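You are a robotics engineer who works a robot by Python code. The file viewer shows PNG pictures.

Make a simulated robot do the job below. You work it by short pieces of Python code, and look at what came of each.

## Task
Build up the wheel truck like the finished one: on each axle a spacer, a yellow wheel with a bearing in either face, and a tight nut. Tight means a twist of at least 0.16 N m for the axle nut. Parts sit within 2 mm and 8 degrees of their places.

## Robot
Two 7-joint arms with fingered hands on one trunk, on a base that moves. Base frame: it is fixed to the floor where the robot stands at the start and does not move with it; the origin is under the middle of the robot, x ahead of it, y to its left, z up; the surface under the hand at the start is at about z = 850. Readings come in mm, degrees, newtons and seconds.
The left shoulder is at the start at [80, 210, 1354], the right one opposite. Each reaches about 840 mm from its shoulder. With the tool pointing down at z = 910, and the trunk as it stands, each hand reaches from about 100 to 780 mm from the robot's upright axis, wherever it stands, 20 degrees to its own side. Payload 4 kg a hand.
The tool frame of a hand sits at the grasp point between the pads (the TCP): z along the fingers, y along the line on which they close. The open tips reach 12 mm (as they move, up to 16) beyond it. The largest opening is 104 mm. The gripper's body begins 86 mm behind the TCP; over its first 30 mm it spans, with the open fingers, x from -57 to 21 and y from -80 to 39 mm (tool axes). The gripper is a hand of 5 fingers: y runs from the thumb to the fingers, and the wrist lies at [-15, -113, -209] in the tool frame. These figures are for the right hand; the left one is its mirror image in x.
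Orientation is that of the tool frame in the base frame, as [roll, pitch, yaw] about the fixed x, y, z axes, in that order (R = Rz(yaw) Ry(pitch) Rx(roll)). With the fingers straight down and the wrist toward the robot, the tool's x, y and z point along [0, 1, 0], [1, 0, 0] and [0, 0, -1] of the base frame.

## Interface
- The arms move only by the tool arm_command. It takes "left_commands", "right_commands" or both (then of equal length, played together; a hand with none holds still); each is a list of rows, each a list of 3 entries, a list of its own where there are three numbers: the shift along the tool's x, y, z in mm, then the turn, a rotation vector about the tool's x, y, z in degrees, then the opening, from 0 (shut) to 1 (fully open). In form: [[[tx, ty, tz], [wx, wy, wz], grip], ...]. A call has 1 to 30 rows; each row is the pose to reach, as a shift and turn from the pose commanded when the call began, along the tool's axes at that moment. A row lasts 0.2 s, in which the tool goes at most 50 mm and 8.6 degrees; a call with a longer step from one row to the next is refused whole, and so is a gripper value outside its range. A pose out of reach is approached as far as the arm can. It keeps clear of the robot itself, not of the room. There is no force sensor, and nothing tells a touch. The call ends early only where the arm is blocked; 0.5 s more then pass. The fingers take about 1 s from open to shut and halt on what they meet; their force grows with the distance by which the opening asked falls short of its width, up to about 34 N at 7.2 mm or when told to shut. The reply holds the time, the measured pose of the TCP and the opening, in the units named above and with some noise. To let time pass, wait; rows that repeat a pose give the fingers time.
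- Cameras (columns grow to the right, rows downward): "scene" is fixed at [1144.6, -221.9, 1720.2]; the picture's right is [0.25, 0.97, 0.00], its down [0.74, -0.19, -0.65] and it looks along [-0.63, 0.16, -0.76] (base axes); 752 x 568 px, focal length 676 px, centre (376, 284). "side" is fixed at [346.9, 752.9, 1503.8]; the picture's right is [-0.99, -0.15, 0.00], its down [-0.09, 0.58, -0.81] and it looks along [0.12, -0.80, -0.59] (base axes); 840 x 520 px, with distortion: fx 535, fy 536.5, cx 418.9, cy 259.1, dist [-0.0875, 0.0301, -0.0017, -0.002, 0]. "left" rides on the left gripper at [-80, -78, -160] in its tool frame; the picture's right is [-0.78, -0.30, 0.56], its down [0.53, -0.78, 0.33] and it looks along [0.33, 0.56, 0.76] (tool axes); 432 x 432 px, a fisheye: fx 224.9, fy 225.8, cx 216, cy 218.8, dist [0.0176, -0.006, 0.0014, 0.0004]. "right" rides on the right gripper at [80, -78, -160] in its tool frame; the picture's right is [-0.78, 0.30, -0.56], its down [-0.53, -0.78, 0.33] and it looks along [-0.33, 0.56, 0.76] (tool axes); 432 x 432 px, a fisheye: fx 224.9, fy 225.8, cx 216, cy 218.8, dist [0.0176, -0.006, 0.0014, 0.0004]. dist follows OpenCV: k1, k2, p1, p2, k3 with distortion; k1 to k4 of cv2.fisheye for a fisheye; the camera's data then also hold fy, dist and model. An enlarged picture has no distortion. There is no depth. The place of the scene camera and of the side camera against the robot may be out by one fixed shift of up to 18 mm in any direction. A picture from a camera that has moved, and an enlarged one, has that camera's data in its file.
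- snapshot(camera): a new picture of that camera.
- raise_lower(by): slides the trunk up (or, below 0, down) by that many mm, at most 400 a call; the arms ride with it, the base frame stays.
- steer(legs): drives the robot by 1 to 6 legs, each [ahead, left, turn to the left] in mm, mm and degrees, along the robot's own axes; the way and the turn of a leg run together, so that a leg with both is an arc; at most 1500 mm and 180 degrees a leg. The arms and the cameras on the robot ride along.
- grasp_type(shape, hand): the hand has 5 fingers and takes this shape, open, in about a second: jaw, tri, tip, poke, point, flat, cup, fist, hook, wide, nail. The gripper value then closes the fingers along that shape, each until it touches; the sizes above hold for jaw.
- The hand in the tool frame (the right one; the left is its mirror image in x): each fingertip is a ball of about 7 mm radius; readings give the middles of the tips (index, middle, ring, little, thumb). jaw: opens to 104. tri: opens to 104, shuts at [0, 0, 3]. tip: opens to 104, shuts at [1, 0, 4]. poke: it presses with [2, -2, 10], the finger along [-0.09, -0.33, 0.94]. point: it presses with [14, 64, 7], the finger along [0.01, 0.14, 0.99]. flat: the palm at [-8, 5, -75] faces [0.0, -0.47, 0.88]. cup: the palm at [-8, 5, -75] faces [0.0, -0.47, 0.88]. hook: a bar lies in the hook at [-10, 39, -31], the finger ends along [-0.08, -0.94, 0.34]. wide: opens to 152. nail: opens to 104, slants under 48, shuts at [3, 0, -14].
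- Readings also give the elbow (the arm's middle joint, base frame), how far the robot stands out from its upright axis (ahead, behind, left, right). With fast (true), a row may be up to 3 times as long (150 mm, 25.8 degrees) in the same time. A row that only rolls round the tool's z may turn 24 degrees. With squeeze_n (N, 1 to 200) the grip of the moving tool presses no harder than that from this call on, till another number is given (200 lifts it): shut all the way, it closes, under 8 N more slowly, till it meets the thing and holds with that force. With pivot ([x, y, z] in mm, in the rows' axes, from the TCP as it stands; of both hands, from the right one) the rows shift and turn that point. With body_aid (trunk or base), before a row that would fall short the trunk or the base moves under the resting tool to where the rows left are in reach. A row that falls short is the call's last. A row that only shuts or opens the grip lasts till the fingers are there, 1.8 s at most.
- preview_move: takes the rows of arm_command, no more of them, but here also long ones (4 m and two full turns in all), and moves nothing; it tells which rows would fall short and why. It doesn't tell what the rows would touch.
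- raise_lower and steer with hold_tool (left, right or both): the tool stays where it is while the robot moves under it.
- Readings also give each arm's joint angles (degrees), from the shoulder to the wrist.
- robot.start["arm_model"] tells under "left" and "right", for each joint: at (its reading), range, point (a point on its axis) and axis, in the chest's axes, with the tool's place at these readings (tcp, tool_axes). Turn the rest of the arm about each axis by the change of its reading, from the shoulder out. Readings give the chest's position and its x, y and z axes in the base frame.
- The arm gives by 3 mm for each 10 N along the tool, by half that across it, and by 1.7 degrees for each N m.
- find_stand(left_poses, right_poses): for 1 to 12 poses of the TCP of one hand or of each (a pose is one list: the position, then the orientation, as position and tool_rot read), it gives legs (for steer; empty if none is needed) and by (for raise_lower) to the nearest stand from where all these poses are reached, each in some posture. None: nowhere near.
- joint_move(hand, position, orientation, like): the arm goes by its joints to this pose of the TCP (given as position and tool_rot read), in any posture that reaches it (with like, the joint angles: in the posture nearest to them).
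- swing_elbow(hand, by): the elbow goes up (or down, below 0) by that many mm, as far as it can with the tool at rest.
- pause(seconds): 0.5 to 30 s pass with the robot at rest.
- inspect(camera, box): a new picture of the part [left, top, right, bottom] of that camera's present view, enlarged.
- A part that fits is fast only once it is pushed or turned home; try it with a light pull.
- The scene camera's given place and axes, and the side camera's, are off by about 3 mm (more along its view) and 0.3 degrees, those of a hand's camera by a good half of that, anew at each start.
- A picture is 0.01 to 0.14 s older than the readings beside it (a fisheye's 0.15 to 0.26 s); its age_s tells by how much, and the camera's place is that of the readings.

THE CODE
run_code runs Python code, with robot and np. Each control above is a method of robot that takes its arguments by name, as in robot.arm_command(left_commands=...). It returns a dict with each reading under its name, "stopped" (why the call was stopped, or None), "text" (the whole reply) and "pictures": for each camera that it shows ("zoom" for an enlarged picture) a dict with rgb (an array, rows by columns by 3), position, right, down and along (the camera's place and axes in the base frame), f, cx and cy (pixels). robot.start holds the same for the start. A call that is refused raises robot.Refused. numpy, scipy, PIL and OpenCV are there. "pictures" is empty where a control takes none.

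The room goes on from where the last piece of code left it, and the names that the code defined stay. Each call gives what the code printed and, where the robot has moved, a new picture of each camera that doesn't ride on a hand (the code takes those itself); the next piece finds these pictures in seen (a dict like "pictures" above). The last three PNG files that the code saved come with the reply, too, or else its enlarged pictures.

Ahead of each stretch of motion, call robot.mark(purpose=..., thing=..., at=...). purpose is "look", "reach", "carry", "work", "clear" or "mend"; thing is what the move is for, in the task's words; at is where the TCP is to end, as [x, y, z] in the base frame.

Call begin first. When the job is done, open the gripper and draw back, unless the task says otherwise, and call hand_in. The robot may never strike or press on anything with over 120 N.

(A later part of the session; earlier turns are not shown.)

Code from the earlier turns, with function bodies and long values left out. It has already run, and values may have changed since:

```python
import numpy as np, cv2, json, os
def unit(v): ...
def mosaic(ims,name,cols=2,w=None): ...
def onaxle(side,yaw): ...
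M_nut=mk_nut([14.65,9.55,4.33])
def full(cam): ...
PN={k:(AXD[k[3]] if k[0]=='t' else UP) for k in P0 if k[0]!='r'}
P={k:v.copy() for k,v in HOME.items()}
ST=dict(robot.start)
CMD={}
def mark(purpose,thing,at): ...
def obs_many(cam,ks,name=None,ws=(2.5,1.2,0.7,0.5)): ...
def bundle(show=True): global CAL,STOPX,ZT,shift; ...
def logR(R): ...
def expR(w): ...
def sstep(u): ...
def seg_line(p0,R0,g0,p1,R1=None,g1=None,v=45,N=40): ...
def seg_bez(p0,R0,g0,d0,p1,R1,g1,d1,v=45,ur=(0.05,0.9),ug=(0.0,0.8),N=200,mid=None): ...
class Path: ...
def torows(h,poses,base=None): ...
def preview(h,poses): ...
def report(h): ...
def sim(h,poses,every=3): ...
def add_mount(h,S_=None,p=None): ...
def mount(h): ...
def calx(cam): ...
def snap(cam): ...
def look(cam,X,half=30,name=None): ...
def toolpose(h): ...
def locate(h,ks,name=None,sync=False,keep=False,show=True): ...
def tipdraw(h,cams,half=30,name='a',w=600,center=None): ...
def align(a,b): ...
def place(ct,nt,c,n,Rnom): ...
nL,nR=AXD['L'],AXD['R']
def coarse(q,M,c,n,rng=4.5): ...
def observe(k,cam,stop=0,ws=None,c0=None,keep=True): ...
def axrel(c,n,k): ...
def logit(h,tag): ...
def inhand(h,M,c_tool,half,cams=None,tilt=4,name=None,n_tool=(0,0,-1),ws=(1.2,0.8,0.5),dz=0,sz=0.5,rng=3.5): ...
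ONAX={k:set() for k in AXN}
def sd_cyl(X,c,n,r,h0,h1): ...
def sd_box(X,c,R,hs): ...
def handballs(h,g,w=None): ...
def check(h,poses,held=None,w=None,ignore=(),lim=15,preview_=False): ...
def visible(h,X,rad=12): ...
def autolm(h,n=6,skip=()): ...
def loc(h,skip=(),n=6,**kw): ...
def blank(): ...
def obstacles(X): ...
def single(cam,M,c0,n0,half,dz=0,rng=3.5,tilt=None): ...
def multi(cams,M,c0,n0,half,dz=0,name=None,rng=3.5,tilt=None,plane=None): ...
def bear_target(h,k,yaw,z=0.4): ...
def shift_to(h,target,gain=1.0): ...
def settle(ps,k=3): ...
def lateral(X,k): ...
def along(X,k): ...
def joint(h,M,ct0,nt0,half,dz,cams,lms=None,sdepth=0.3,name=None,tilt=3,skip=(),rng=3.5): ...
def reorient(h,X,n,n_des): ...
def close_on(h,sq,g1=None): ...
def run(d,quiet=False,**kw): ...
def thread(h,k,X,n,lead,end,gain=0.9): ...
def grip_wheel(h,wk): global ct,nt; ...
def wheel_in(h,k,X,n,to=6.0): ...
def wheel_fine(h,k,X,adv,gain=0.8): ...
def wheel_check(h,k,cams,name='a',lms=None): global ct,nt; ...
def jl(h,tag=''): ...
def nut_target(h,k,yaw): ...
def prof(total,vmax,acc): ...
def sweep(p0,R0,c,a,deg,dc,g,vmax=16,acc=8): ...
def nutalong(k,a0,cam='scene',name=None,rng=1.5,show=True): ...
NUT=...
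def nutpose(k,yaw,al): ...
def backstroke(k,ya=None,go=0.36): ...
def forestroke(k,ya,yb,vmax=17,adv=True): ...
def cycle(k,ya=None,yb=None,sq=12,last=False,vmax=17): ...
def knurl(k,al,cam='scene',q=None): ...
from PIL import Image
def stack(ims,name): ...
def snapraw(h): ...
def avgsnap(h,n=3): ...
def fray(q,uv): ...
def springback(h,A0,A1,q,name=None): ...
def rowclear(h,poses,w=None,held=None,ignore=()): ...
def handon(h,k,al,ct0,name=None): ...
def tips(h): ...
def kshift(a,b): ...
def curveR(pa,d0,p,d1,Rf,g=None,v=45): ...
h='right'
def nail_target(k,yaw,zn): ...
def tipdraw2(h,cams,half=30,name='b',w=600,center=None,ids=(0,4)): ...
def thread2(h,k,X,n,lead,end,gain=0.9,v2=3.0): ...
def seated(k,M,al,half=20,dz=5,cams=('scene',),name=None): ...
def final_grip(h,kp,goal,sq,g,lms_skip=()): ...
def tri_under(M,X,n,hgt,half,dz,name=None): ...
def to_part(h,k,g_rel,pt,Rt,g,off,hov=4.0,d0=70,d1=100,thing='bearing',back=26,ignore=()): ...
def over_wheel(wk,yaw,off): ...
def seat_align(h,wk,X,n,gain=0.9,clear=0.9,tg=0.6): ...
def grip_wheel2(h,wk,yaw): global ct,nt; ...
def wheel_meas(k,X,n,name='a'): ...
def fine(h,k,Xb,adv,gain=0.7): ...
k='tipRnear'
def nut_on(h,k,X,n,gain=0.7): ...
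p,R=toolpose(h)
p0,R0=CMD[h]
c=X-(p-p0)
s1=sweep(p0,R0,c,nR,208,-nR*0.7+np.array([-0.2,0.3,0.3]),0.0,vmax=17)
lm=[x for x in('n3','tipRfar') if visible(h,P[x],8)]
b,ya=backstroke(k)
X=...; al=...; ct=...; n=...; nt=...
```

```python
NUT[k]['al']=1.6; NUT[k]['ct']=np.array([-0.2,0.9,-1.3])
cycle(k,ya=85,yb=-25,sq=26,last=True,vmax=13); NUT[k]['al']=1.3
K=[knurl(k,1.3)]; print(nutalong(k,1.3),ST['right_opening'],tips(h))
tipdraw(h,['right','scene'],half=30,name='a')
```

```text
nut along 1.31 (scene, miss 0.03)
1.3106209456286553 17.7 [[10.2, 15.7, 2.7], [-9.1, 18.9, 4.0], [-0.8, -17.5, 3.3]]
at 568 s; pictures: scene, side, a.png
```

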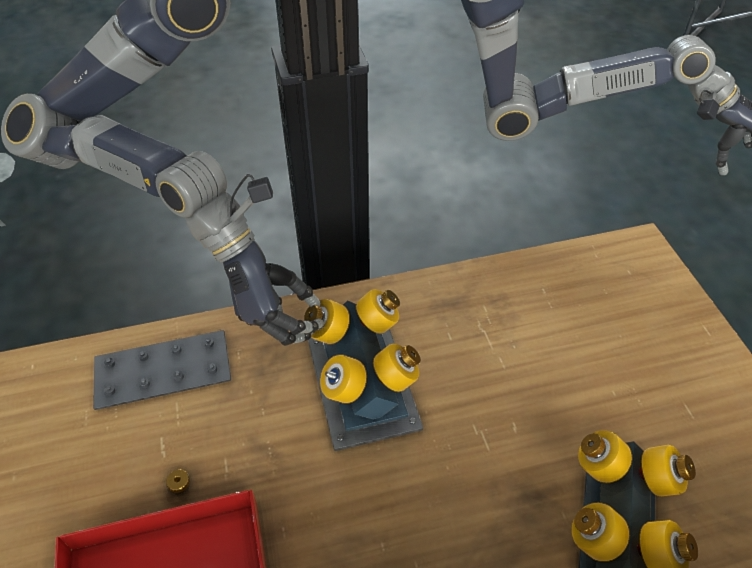

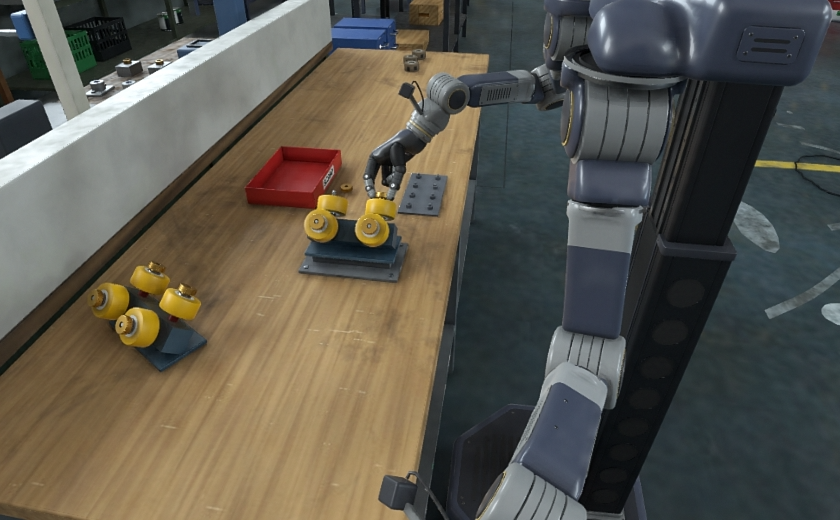

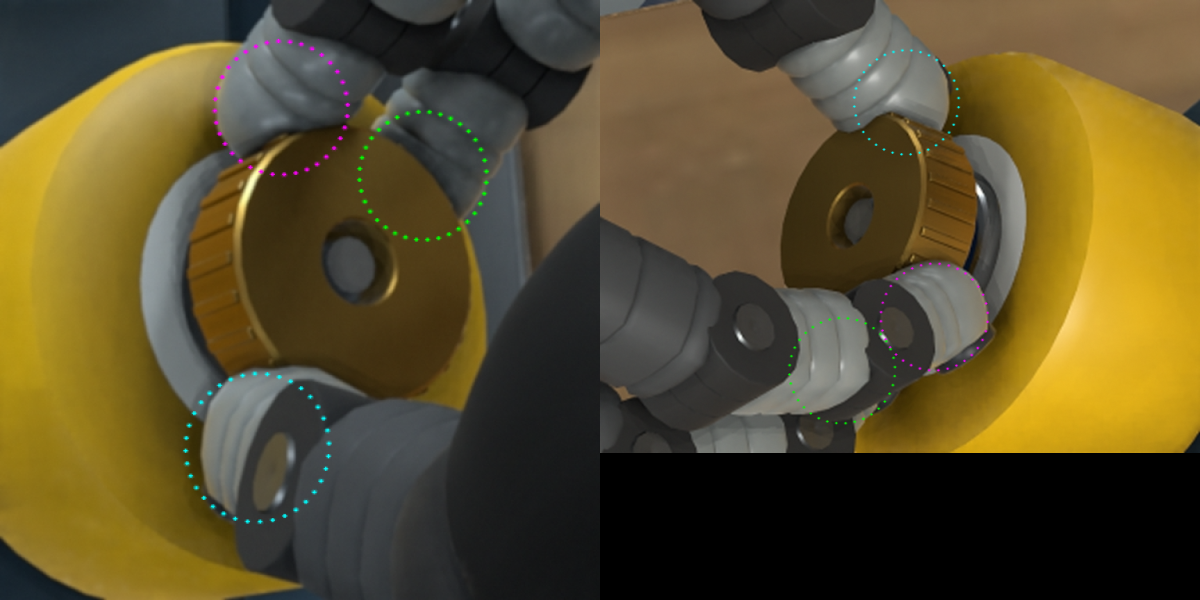

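```python
f=forestroke(k,-25,-47,vmax=7,adv=False); mark('work','axle nut',f[-1][0]); run({h:settle(f,3)},quiet=True); NUT[k]['yaw']=-47
K.append(knurl(k,1.3)); print(nutalong(k,1.3),ST['right_opening'],tips(h)); stack(K,'b')
tipdraw(h,['right','scene'],half=30,name='a')
A0=avgsnap(h); qA=full(h)
```

```text
nut along 1.26 (scene, miss 0.02)
1.2553743111653826 17.3 [[10.2, 15.7, 2.7], [-7.8, 19.2, 3.7], [-0.8, -17.5, 3.3]]
at 569 s; pictures: scene, side, b.png, a.png
```

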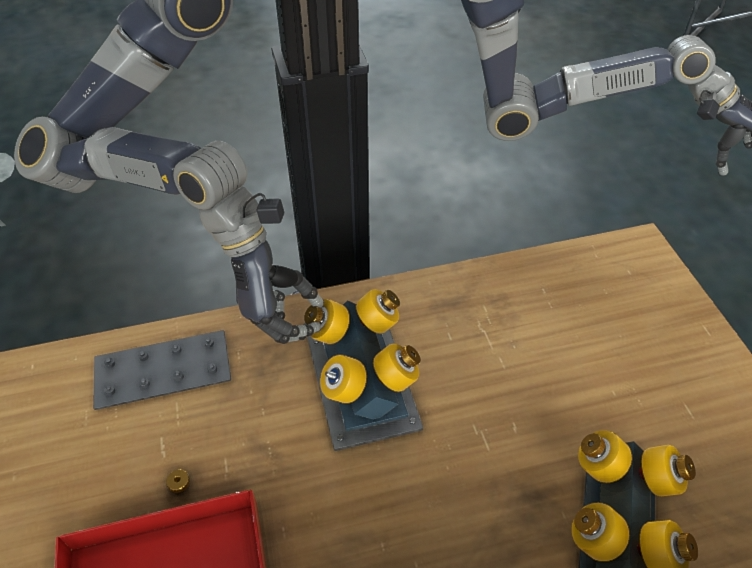

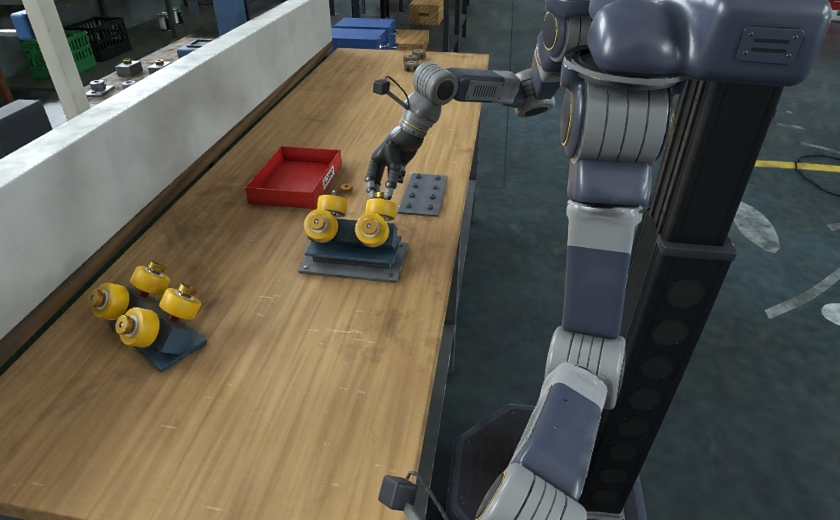

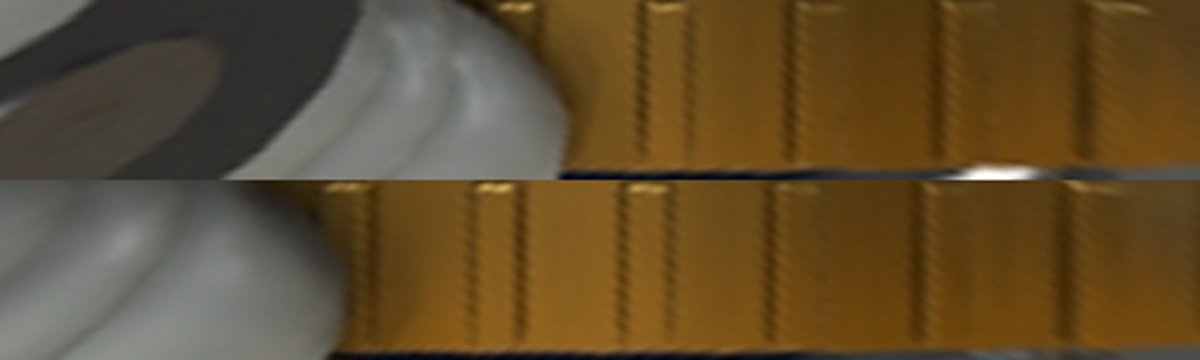

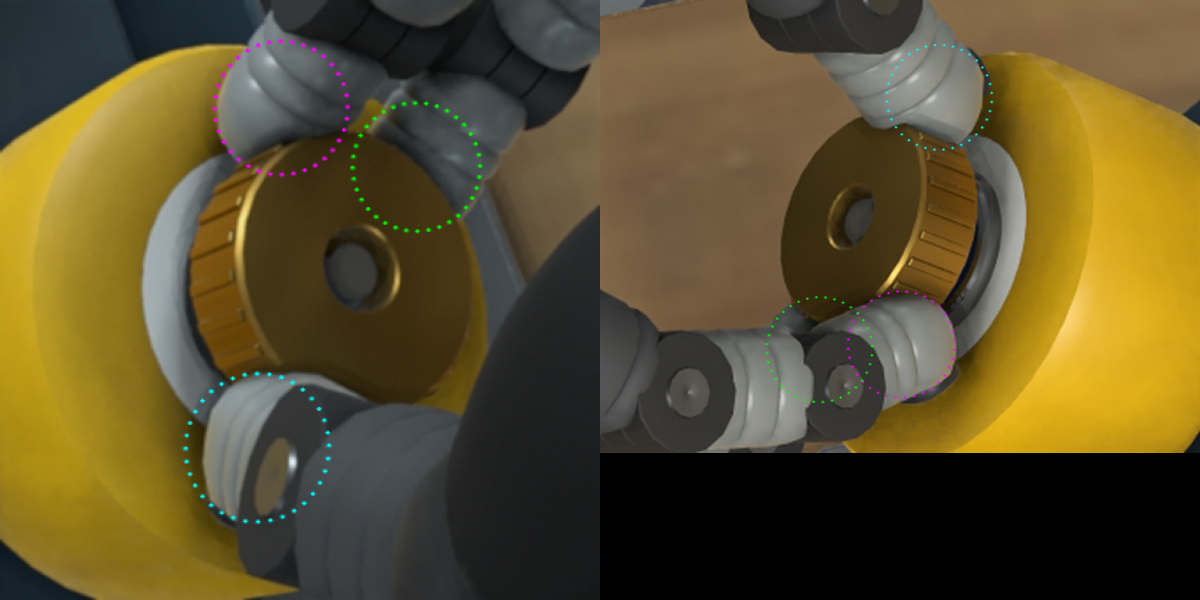

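```python
f=forestroke(k,-47,-69,vmax=7,adv=False); t=preview(h,f); print(t[:120].split('\n')[0])
if t.startswith('every'):
    mark('work','axle nut',f[-1][0]); run({h:settle(f,3)},quiet=True); NUT[k]['yaw']=-69
    K.append(knurl(k,1.3)); print(nutalong(k,1.3),ST['right_opening'],tips(h)); stack(K,'b')
    tipdraw(h,['right','scene'],half=30,name='a')
    A0=avgsnap(h); qA=full(h)
```

```text
every row is in reach
nut along 1.24 (scene, miss 0.03)
1.235962468094539 5.7 [[7.8, 11.1, 2.7], [-6.3, 9.0, 3.7], [12.6, 7.4, -4.4]]
at 571 s; pictures: scene, side, b.png, a.png
```

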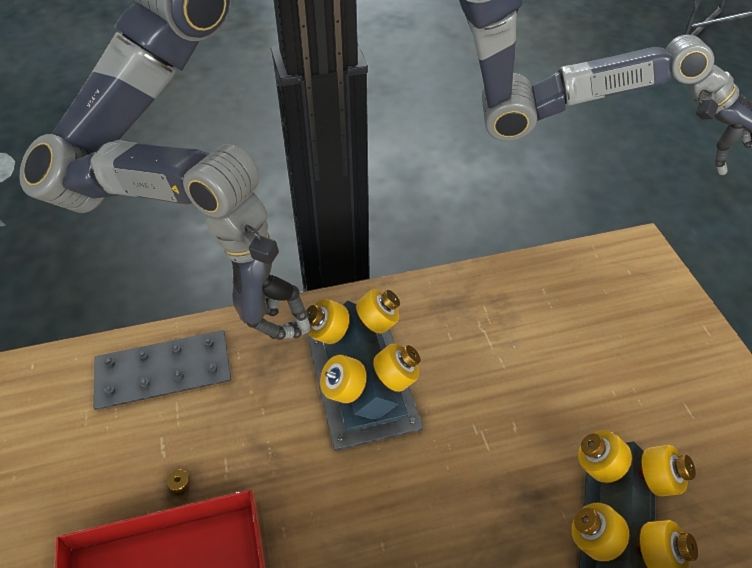

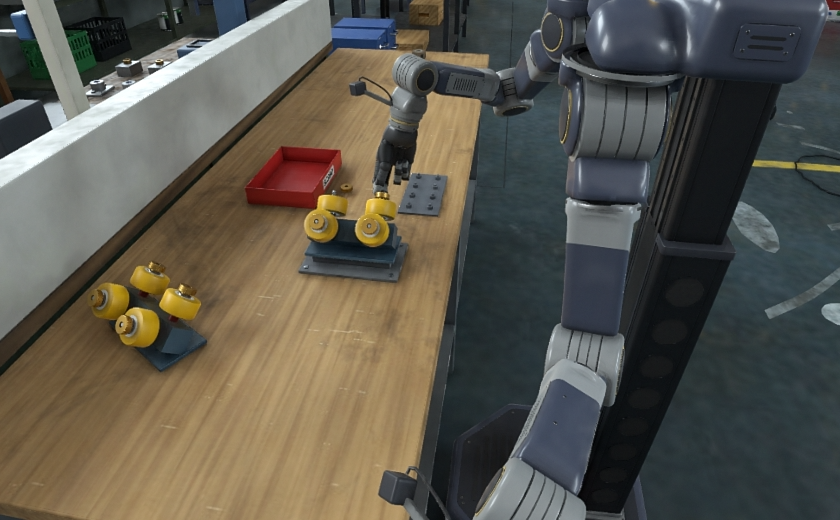

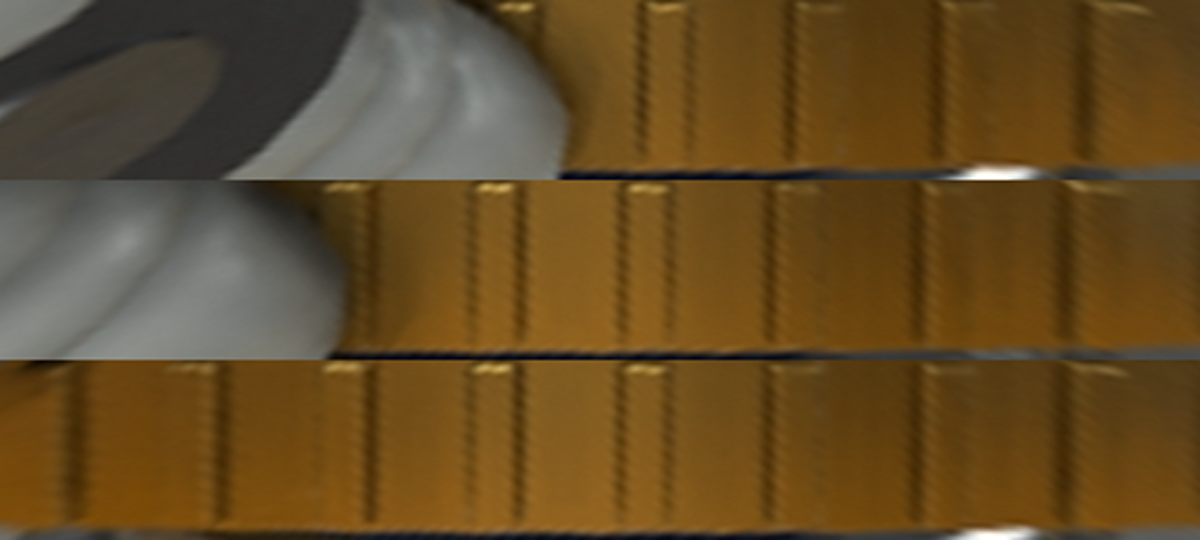

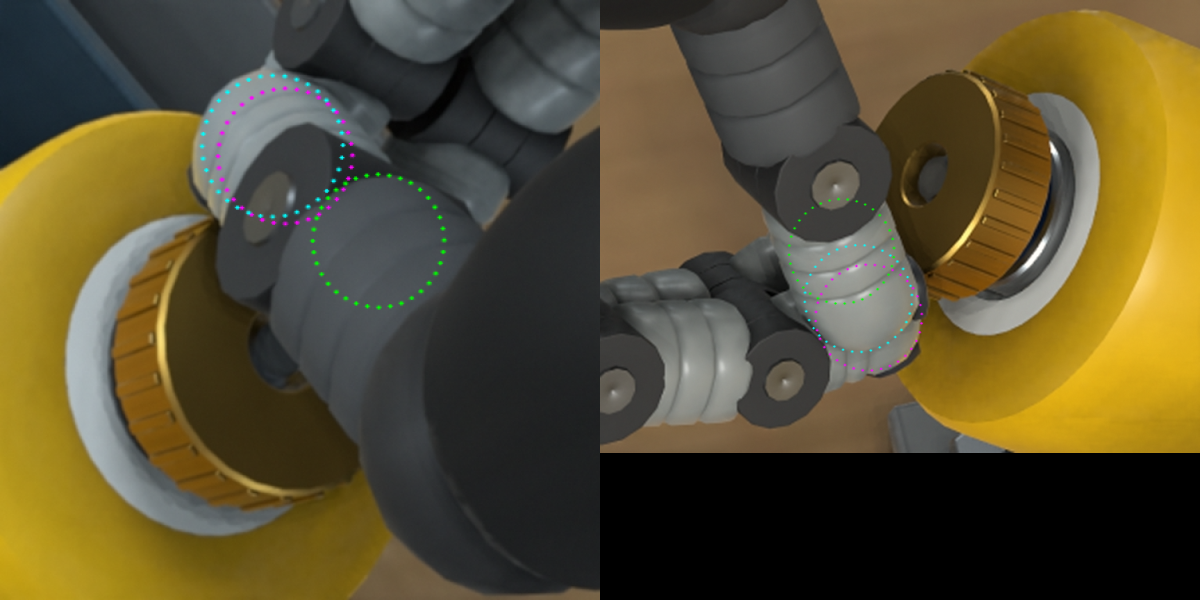

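```python
print(ST['chest position'])
NUT[k]['al']=1.25; NUT[k]['ct']=np.array([1.2,0.9,-1.5])
b,ya=backstroke(k,ya=-35,go=0.42); b=[b[0]]+b[:-1]+[b[-2]]+[b[-1]]
mark('mend','axle nut',b[-1][0]); run({h:b+[b[-1]]},quiet=True,squeeze_n=24)
X,n,ct,nt=joint(h,M_nut,NUT[k]['ct'],np.array([0,0,-1.]),26,5,['scene'],sdepth=1.5,lms=lm); print(ST['right_opening'],tips(h))
K=[K[-1]]; ims=[look('right',X-nR*3,30)['rgb']]
f=forestroke(k,-35,-55,vmax=6,adv=False); mark('work','axle nut',f[-1][0]); run({h:settle(f,3)},quiet=True); NUT[k]['yaw']=-55
K.append(knurl(k,1.3)); print(nutalong(k,1.3),ST['right_opening'],tips(h)); stack(K,'b')
X,n,ct,nt=joint(h,M_nut,ct,np.array([0,0,-1.]),26,5,['scene'],sdepth=1.5,lms=lm)
mosaic(ims+[look('right',X-nR*3,30)['rgb'],look('scene',X-nR*3,30)['rgb']],'a',cols=3,w=620)
A0=avgsnap(h); qA=full(h)
```

```text
[132.2, -48.6, 1284.1]
joint [ 553.18 -173.17  972.95] sig [0.15 0.07 0.22] in tool [ 2.53  1.68 -3.22] [ 0.01  0.   -1.  ] tool-cmd [-0.26 -0.12 -1.55] 
   lm {'n3': 0.6, 'tipRfar': 0.6} part [ 0.1 -0.  -1.1  0.2 -0. ]
19.2 [[8.7, 19.2, 3.8], [-8.8, 16.1, 4.0], [-0.1, -17.1, 2.9]]
nut along 1.25 (scene, miss 0.03)
1.251728953903811 17.6 [[9.6, 18.7, 4.2], [-8.4, 17.0, 3.7], [-5.4, -15.9, 1.9]]
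joint [ 553.04 -173.2   972.86] sig [0.2  0.07 0.29] in tool [ 1.11  2.06 -2.93] [ 0.01  0.   -1.  ] tool-cmd [ 0.5   0.81 -0.27] 
   lm {'n3': 0.4, 'tipRfar': 0.3} part [-0.1  0.   0.6 -0.1 -0. ]
at 578 s; pictures: scene, side, b.png, a.png
```

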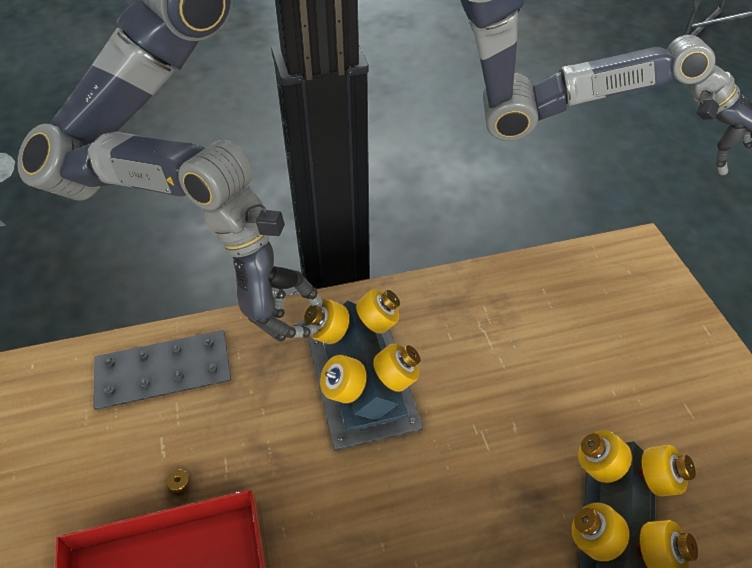

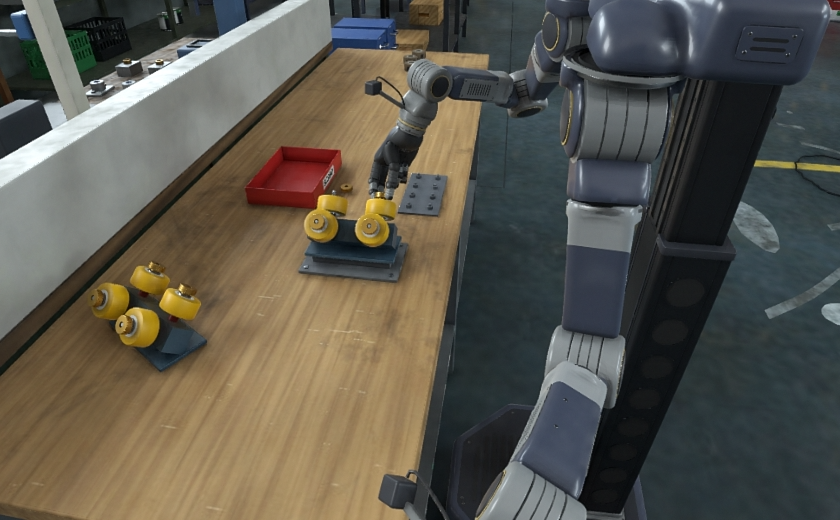

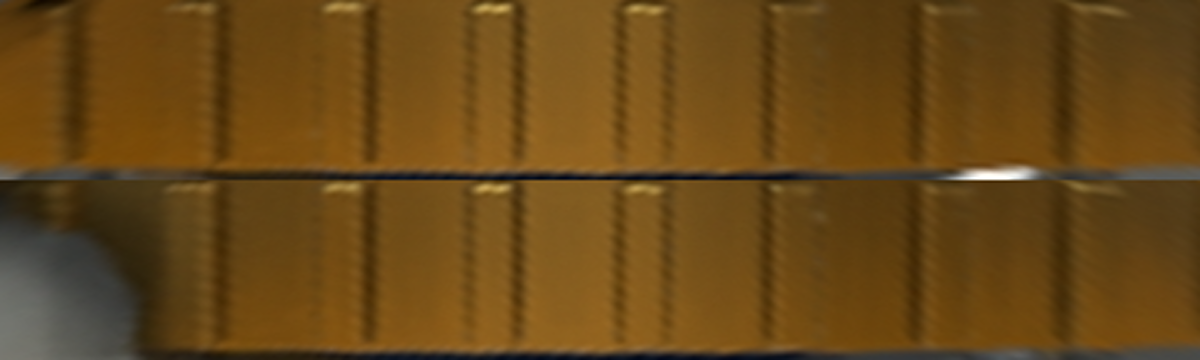

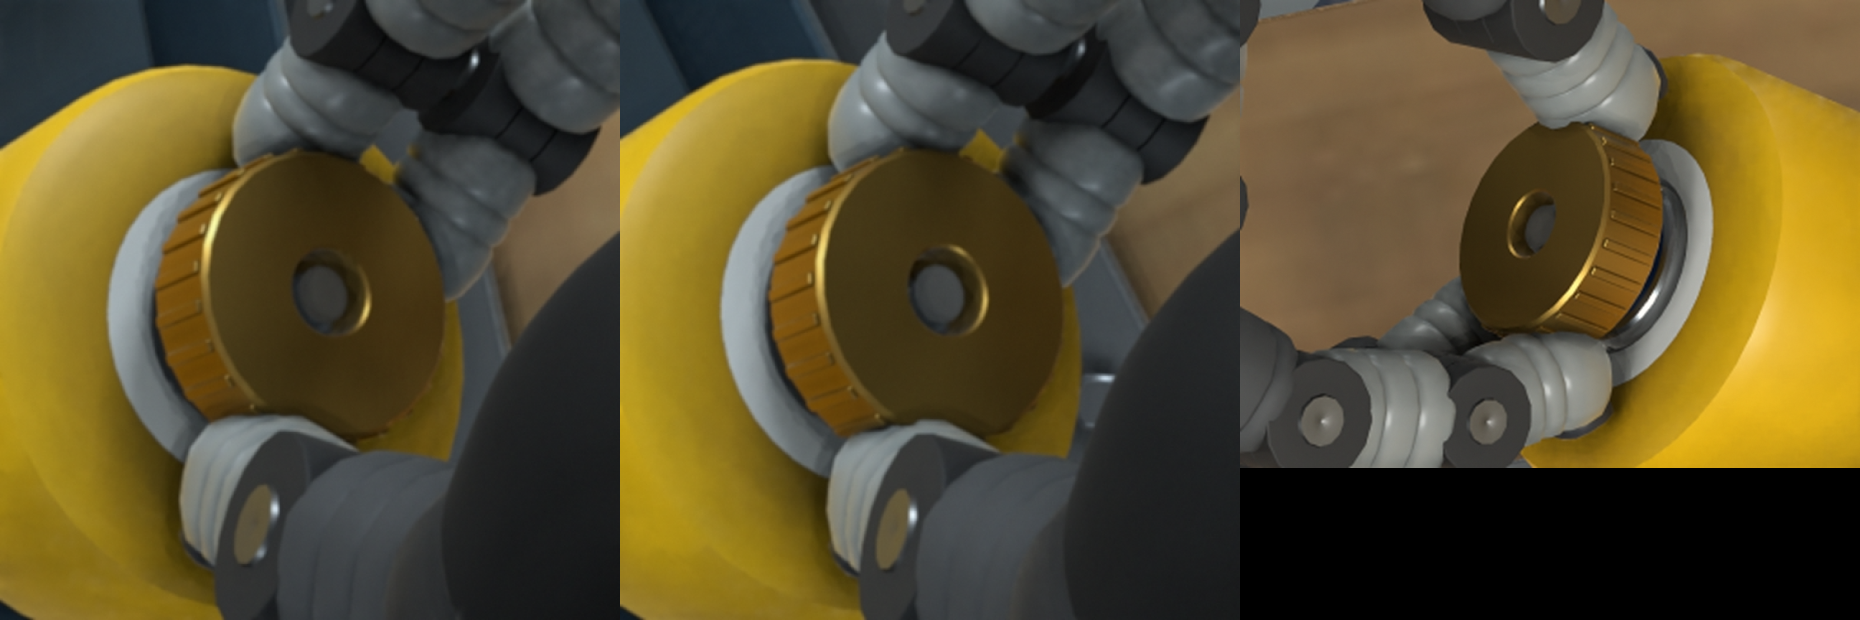

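```python
p0,R0=CMD[h]; mark('clear','axle nut',p0+nR*25)
run({h:[(p0,R0,0.42)]*3},quiet=True); A1=avgsnap(h); x=springback(h,A0,A1,qA); ONAX[k].add('nut')
K.append(knurl(k,1.3)); print(kshift(K[0],K[1]),kshift(K[0],K[2]))
for yaw in(20,40,55):
    pt,Rt=nut_target(h,'n3',yaw); rel,pl,ok=to_part(h,k,0.42,pt,Rt,0.42,[0.2,0.0,-1.0],hov=4.5,d0=70,d1=100,back=22,ignore=('n3','table'))
```

```text
springback shift(tool) [-1.26 -0.46 -0.65] turn(tool) [ 0.18 -0.25  0.34] -> twist 0.20 Nm n 340 far 21 med res 0.28
1.0658141036401503e-13 1.0658141036401503e-13
right 20 rows; ik err 0.0 joint use 0.71 end q [ 64.  52. -80.  68.  64. -49. -23.] elbow [ 295. -474. 1096.] | near (mm,row,ball): {'tipRnear_wheel': (5.0, 0, 1), 'tipRnear_nut': (3.7, 0, 1), 'tray': (-0.4, 18, 4)}
tipRnear_nut 4 | tipRnear_nut 16 | tipRnear_nut 33 | tipRnear_nut 48 | tipRnear_nut 62 | tipRnear_nut 75 | tipRnear_nut 90 | tipRnear_nut 106 | tipRnear_nut 123 | tray 115 | tray 101 | tray 86 | tray 69 | tray 50 | tray 29 | tray 15 | tray 7 | tray 1 | tray -0 | tray -0
every row is in reach
right 22 rows; ik err 0.0 joint use 0.71 end q [ 58.  53. -71.  57.  79. -59. -55.] elbow [ 318. -465. 1098.] | near (mm,row,ball): {'tipRnear_wheel': (5.1, 0, 1), 'tipRnear_nut': (3.7, 0, 1), 'tray': (4.3, 21, 4)}
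tipRnear_nut 4 | tipRnear_nut 16 | tipRnear_nut 33 | tipRnear_nut 46 | tipRnear_nut 59 | tipRnear_nut 71 | tipRnear_nut 83 | tipRnear_nut 96 | tipRfar 110 | tipRfar 119 | tray 118 | tray 106 | tray 95 | tray 81 | tray 66 | tray 50 | tray 32 | tray 18 | tray 10 | tray 5 | tray 4 | tray 4
every row is in reach
right 24 rows; ik err 0.0 joint use 0.71 end q [ 52.  56. -67.  46.  86. -68. -74.] elbow [ 345. -459. 1110.] | near (mm,row,ball): {'tipRnear_wheel': (5.1, 0, 1), 'tipRnear_nut': (3.7, 0, 1), 'tray': (10.8, 22, 4)}
tipRnear_nut 4 | tipRnear_nut 16 | tipRnear_nut 32 | tipRnear_nut 43 | tipRnear_nut 56 | tipRnear_nut 67 | tipRnear_nut 77 | tipRnear_nut 89 | tipRfar 100 | tipRfar 107 | tipRfar 115 | tray 119 | tray 110 | tray 100 | tray 89 | tray 78 | tray 64 | tray 50 | tray 33 | tray 21 | tray 15 | n3 10 | n3 7 | n3 5
every row is in reach
at 580 s; pictures: scene, side, 2239_zoom.png
```

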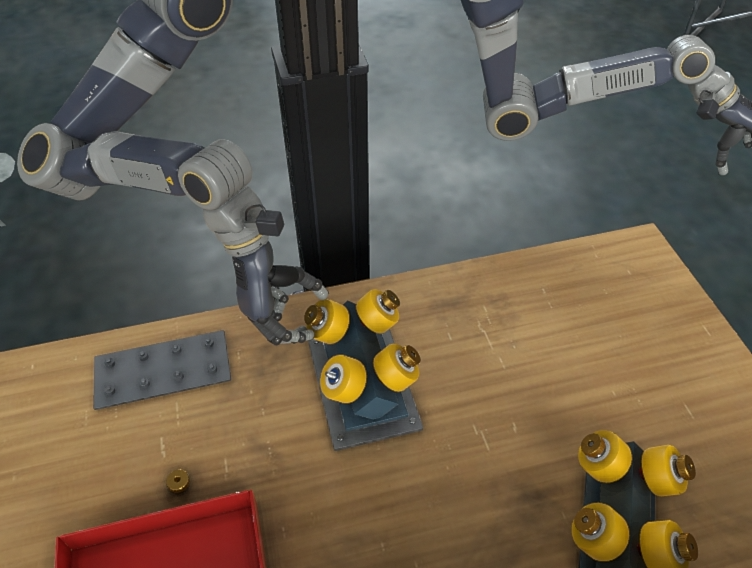

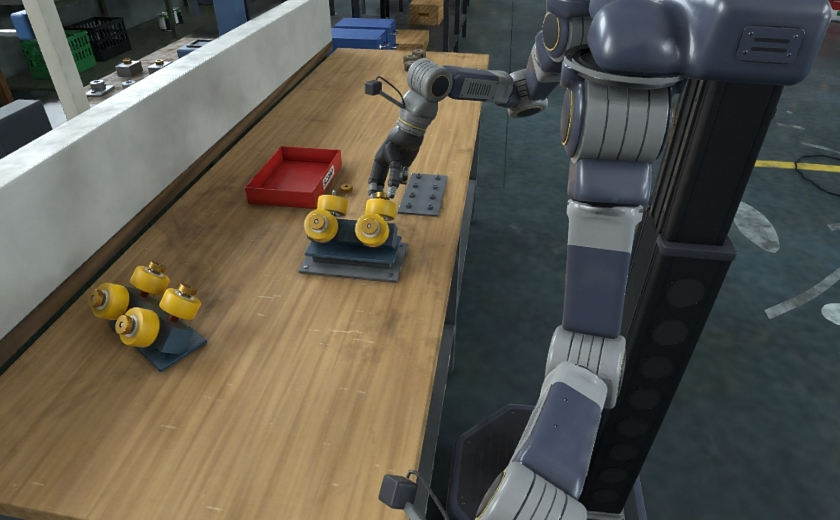

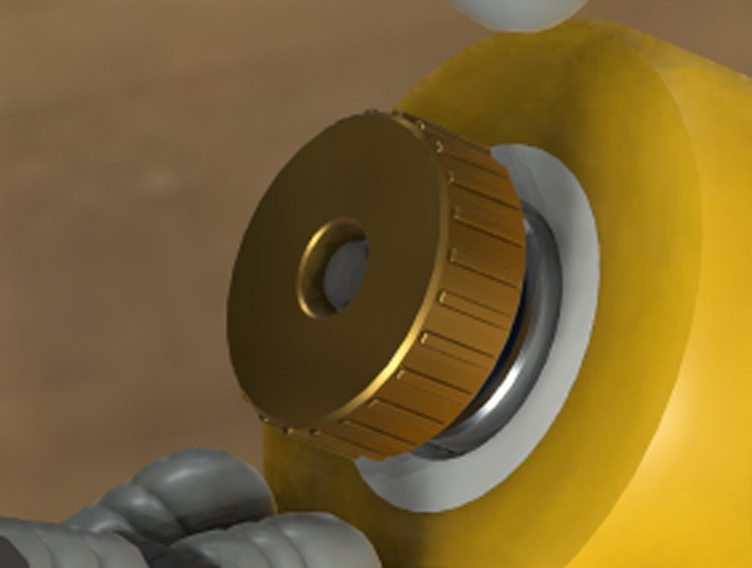

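```python
import inspect
h='right'; k='tipRnear'
for yaw in (55,65,75):
    pt,Rt=nut_target(h,'n3',yaw)
    print(yaw)
    rel,pl,ok=to_part(h,k,0.42,pt,Rt,0.40,[0.2,0,-1.0],hov=4.5,d0=70,d1=100,back=22,ignore=('n3','table'))
    print(ok)
q=look('scene',P['n3'],110,'z')
```

```text
55
right 24 rows; ik err 0.0 joint use 0.71 end q [ 52.  56. -67.  46.  86. -68. -74.] elbow [ 345. -459. 1110.] | near (mm,row,ball): {'tipRnear_wheel': (5.1, 0, 1), 'tipRnear_nut': (3.7, 0, 1), 'tray': (11.4, 22, 4)}
tipRnear_nut 4 | tipRnear_nut 16 | tipRnear_nut 31 | tipRnear_nut 43 | tipRnear_nut 56 | tipRnear_nut 67 | tipRnear_nut 77 | tipRnear_nut 89 | tipRfar 101 | tipRfar 108 | tipRfar 115 | tray 120 | tray 110 | tray 101 | tray 90 | tray 78 | tray 64 | tray 50 | tray 34 | tray 22 | tray 15 | n3 9 | n3 6 | n3 4
every row is in reach
True
65
right 25 rows; ik err 0.0 joint use 0.71 end q [ 47.  59. -65.  38.  90. -74. -86.] elbow [ 367. -452. 1122.] | near (mm,row,ball): {'tipRnear_wheel': (5.1, 0, 1), 'tipRnear_nut': (3.7, 0, 1), 'tray': (16.8, 23, 4)}
tipRnear_nut 4 | tipRnear_nut 16 | tipRnear_nut 31 | tipRnear_nut 43 | tipRnear_nut 55 | tipRnear_nut 65 | tipRnear_nut 75 | tipRnear_nut 86 | tipRfar 96 | tipRfar 103 | tipRfar 109 | tipRfar 116 | tray 117 | tray 108 | tray 99 | tray 89 | tray 78 | tray 65 | tray 52 | tray 37 | tray 25 | n3 17 | n3 9 | n3 6 | n3 4
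every row is in reach
True
75
right 26 rows; ik err 0.0 joint use 0.72 end q [ 41.  62. -64.  28.  92. -80. -99.] elbow [ 392. -441. 1136.] | near (mm,row,ball): {'tipRnear_wheel': (5.2, 0, 1), 'tipRnear_nut': (3.7, 0, 1), 'tray': (18.8, 25, 15)}
tipRnear_nut 4 | tipRnear_nut 17 | tipRnear_nut 31 | tipRnear_nut 42 | tipRnear_nut 54 | tipRnear_nut 64 | tipRnear_nut 74 | tipRnear_nut 84 | tipRfar 93 | tipRfar 98 | tipRfar 104 | tipRfar 110 | tipRfar 117 | tray 114 | tray 106 | tray 98 | tray 89 | tray 79 | tray 67 | tray 54 | tray 40 | tray 29 | n3 17 | n3 9 | n3 6 | n3 4
every row is in reach
True
at 580 s; pictures: scene, side, z.png
```

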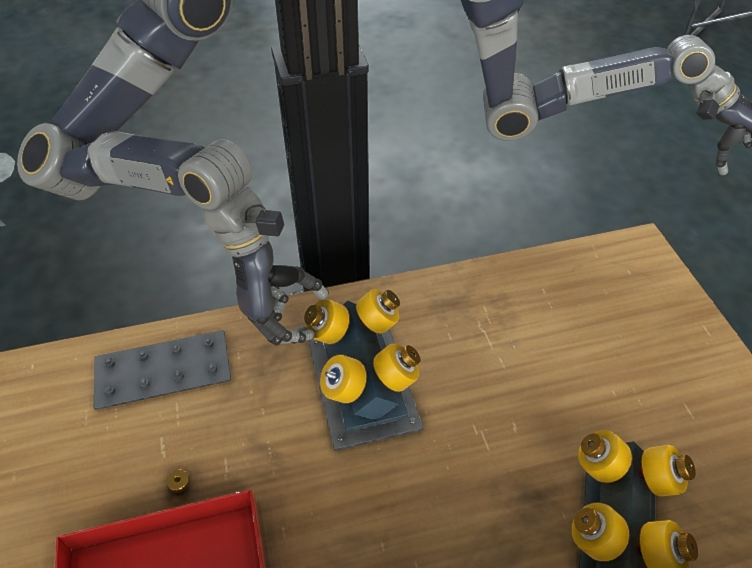

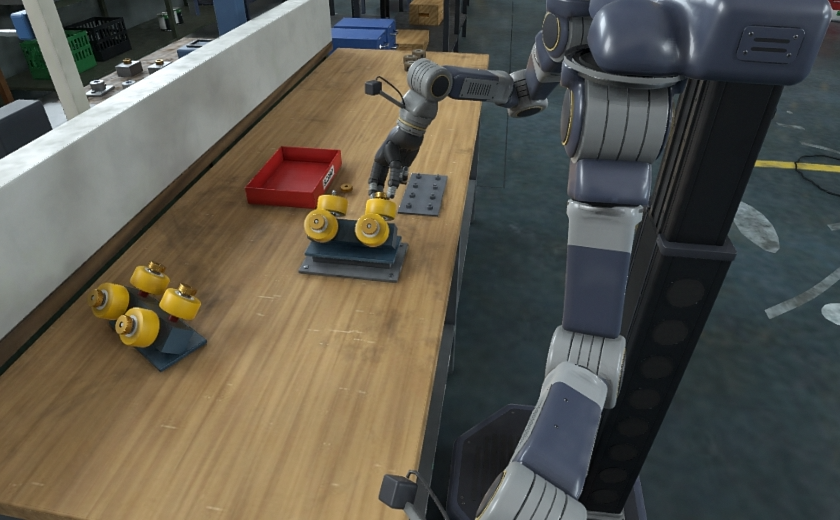

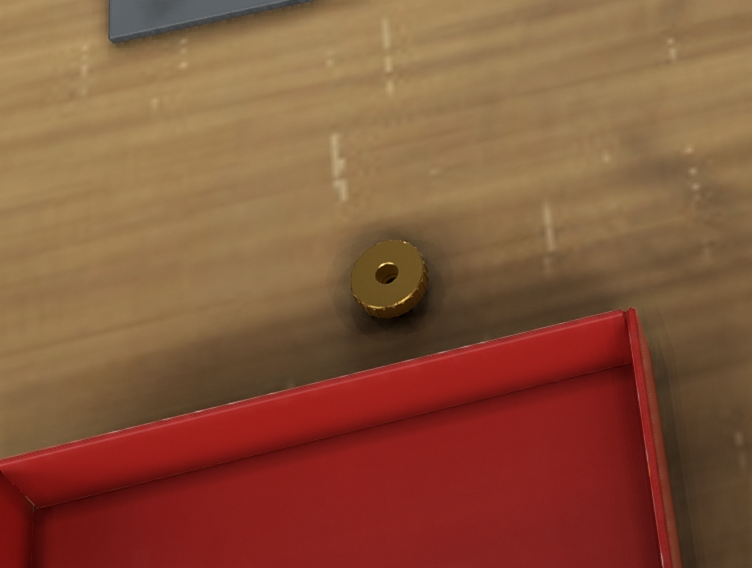

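```python
pt,Rt=nut_target(h,'n3',65)
rel,pl,ok=to_part(h,k,0.42,pt,Rt,0.39,[0.2,0,-1.0],hov=4.5,d0=70,d1=100,back=22,ignore=('n3','table'))
mark('reach','axle nut',pt)
run({h:settle(pl)})
print(autolm(h,6))
loc(h)
p,R=toolpose(h); print(R.T@(P['n3']-p), p-CMD[h][0])
Image.fromarray(full(h)['rgb']).resize((864,864)).save('hand.png')
```

```text
right 25 rows; ik err 0.0 joint use 0.71 end q [ 47.  59. -65.  38.  90. -74. -86.] elbow [ 367. -452. 1122.] | near (mm,row,ball): {'tipRnear_wheel': (5.1, 0, 1), 'tipRnear_nut': (3.7, 0, 1), 'tray': (17.0, 23, 4)}
tipRnear_nut 4 | tipRnear_nut 16 | tipRnear_nut 31 | tipRnear_nut 43 | tipRnear_nut 55 | tipRnear_nut 65 | tipRnear_nut 75 | tipRnear_nut 86 | tipRfar 97 | tipRfar 103 | tipRfar 109 | tipRfar 116 | tray 117 | tray 108 | tray 99 | tray 89 | tray 78 | tray 65 | tray 52 | tray 37 | tray 25 | n3 17 | n3 9 | n3 5 | n3 4
every row is in reach
right t 585.8 pos [ 694.6 -390.   868.7] err [-0.42  1.58 -0.07] tool [1.06 1.25 0.07] rot [0.3 0.1 0.1] open 40.8 elbow [363.8, -463.4, 1130.2] chest z 1284.1
   q [49.3, 60.8, -72.9, 40.0, 96.1, -71.4, -85.3] tips [[8.7, 27.1, 4.1], [-9.5, 26.8, 4.0], [-0.3, -29.8, 3.4]]
['n3']
locate right [ 694.28 -391.16  869.11] vs cmd [-0.75  0.43  0.34] [0.25 0.   0.07] vs reading [-0.32 -1.16  0.41] res {'n3': 0.2}
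[-1.34  1.04  5.83] [-0.75  0.43  0.34]
at 586 s; pictures: scene, side, hand.png
```

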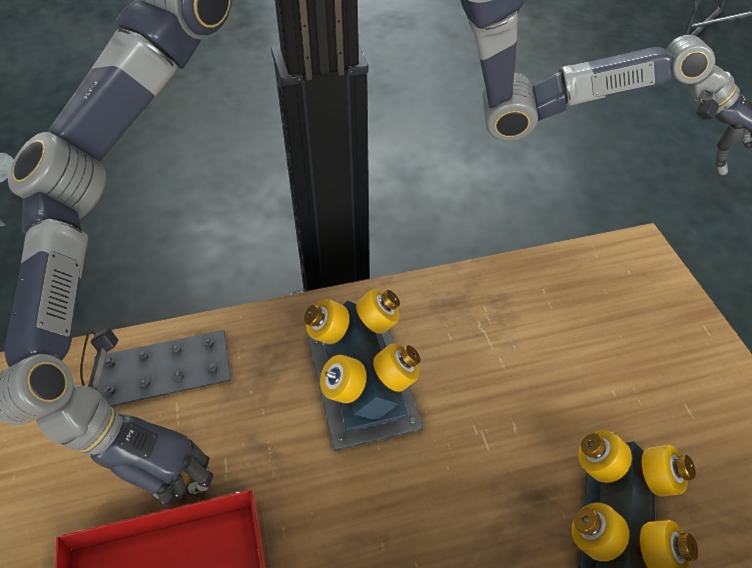

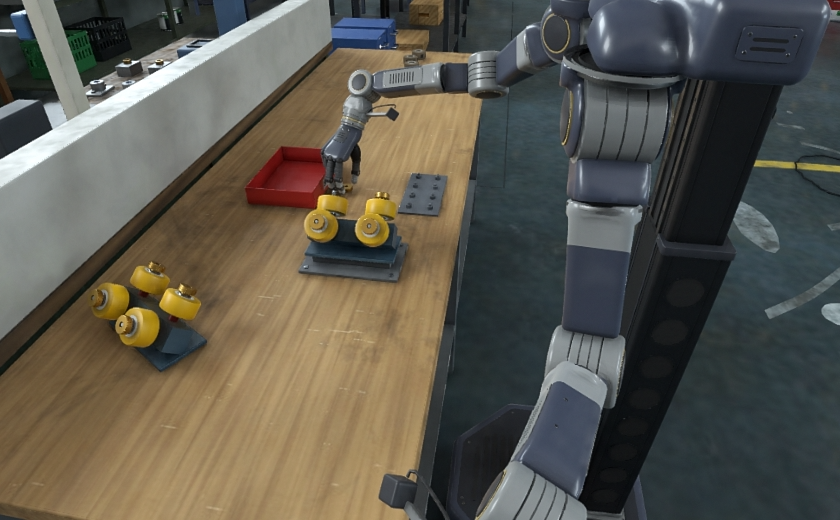

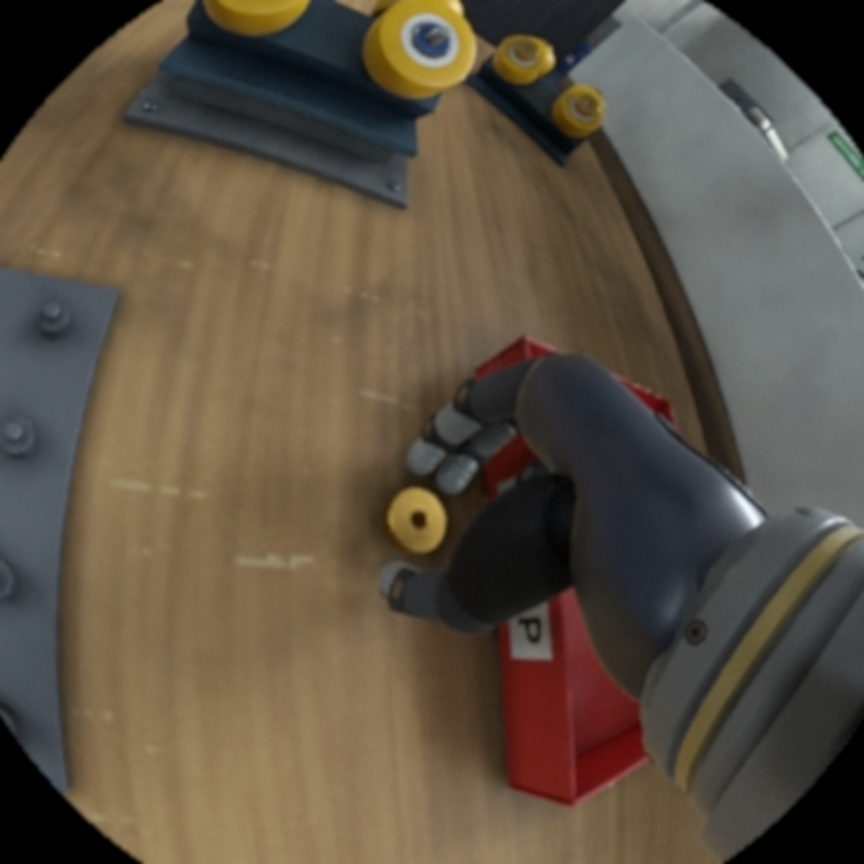

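```python
final_grip(h,'n3',[-0.4,1.0,0.2],12,0.39)
report(h)
ct0=np.array([-0.4,0.9,0.2])
try:
    X,n,ct,nt=joint(h,M_nut,ct0,[0,0,-1],26,5,['side'],sdepth=2,name='j')
except Exception as e:
    import traceback; traceback.print_exc()
print(P['n3'])
```

```text
opening 18.0 [[9.7, 15.8, 5.0], [-9.3, 16.4, 4.4], [-0.6, -20.2, 3.0]]
right t 588.7 pos [ 696.2 -392.7  865. ] err [ 0.44 -0.81  1.86] tool [-0.74 -0.56 -1.86] rot [0.3 0.1 0.1] open 18.0 elbow [365.2, -461.2, 1130.7] chest z 1284.2
   q [48.6, 60.5, -72.5, 38.5, 96.2, -71.3, -86.5] tips [[9.7, 15.8, 5.0], [-9.3, 16.4, 4.4], [-0.6, -20.2, 3.0]]
joint [ 695.68 -394.83  862.68] sig [0.18 0.52 0.3 ] in tool [-0.26 -1.12 -0.42] [ 0.03  0.01 -1.  ] tool-cmd [ 0.16 -1.82 -0.88] 
   lm {} part [-0.1  0.  -0.7 -0.1 -0. ]
[ 695.92 -390.8   863.27]
at 589 s; pictures: scene, side, j.png
```

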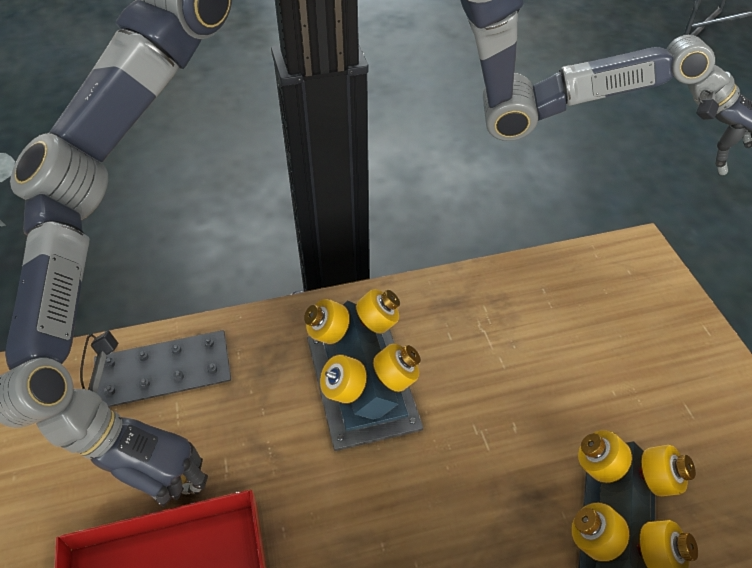

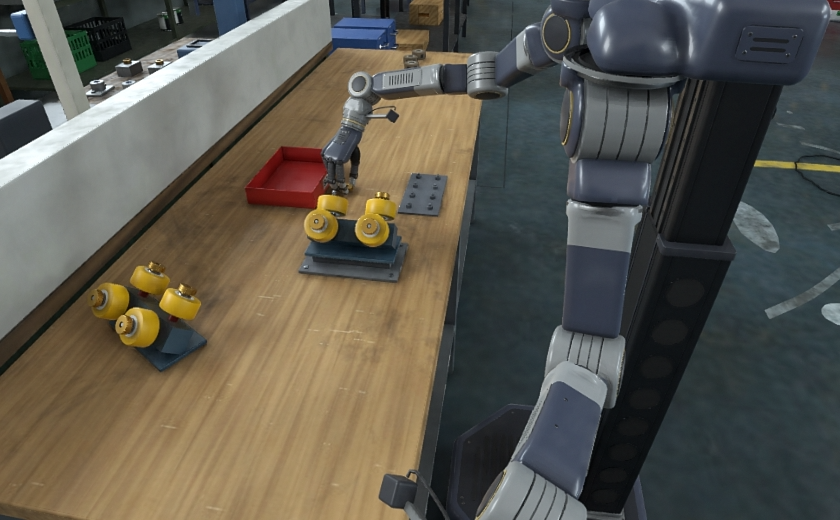

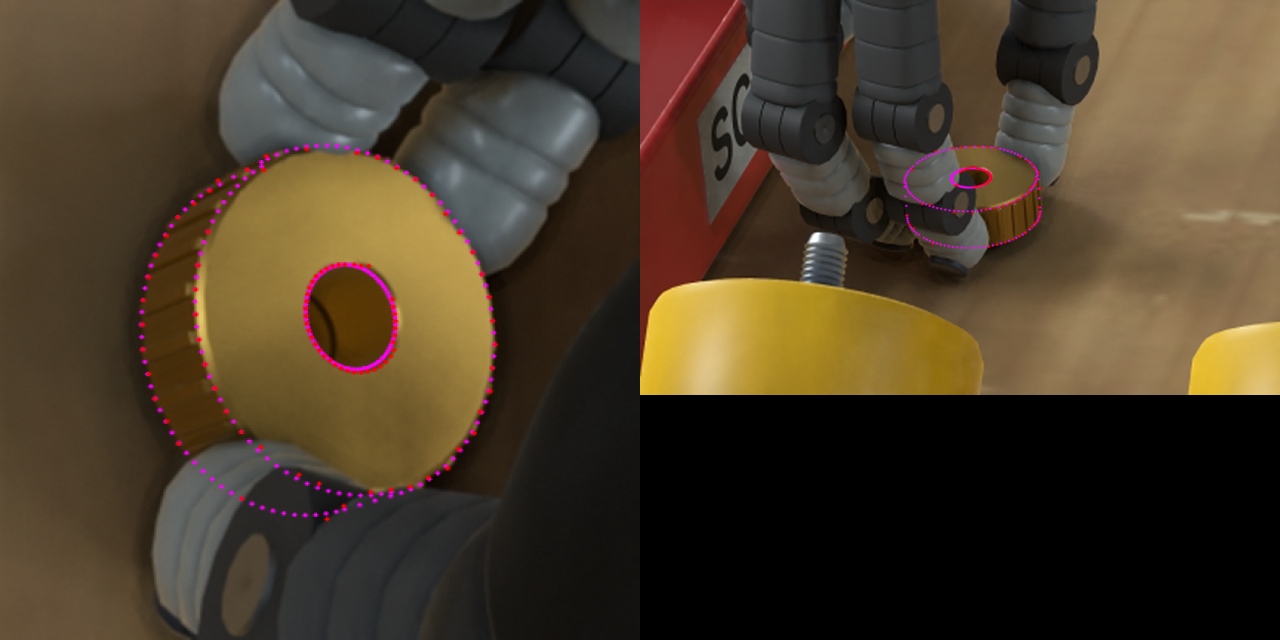

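```python
k='tipRfar'; a=PN[k]
ct=np.array([-0.3,-1.0,-0.4]); nt=unit(np.array([0.015,0.005,-1.]))
pp,Rp=place(ct,nt,P[k]+nR*19,nR,onaxle('R',120))
pl=Path(h).by([0,0,20],v=16).curve([0,0,90],pp+nR*12,Rp,nR*70,v=45,ur=(0.05,0.95)).line(pp,v=8).rows(acc=8)
held=(ct,nt,14.7,14)
check(h,pl,held=held,w=18,ignore=('n3','table'),lim=30); rowclear(h,pl,w=18,held=held,ignore=('table',)); print(preview(h,pl)[:300])
sw=sweep(pp-nR*13,Rp,P[k]+nR*6,nR,198,-nR*0.7,0.0,vmax=17)
check(h,pl+sw,held=None,w=18,ignore=('n3','table',k),lim=30)
```

```text
right 16 rows; ik err 0.1 joint use 0.97 end q [  26.   60.  -51.   25.  116. -111. -129.] elbow [ 429. -380. 1122.] | near (mm,row,ball): {'tray': (17.3, 0, 14), 'tipRfar': (9.5, 15, 0), 'tipRfar_wheel': (19.0, 15, 52)}
tray 21 | tray 24 | tray 33 | tray 49 | tray 67 | tray 84 | tray 98 | tipRfar 108 | tipRfar 91 | tipRfar 75 | tipRfar 60 | tipRfar 47 | tipRfar 34 | tipRfar 23 | tipRfar 16 | tipRfar 10
every row is in reach
right fingertips at the last pose, as now bent (base frame): [[637.0, -175.0, 989.0], [652.0, -169.0, 996.0], [679.0, -223.0, 1034.0], [689.0, -223.0, 1040.0], [663.0, -195.0, 971.0]]
right 30 rows; ik err 0.1 joint use 0.97 end q [  34.   48.  -57.   86.   45. -100.  111.] elbow [ 378. -392. 1076.] | near (mm,row,ball): {'tray': (17.3, 0, 14), 'tipRfar_wheel': (5.9, 29, 2)}
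at 589 s; pictures: scene, side
```

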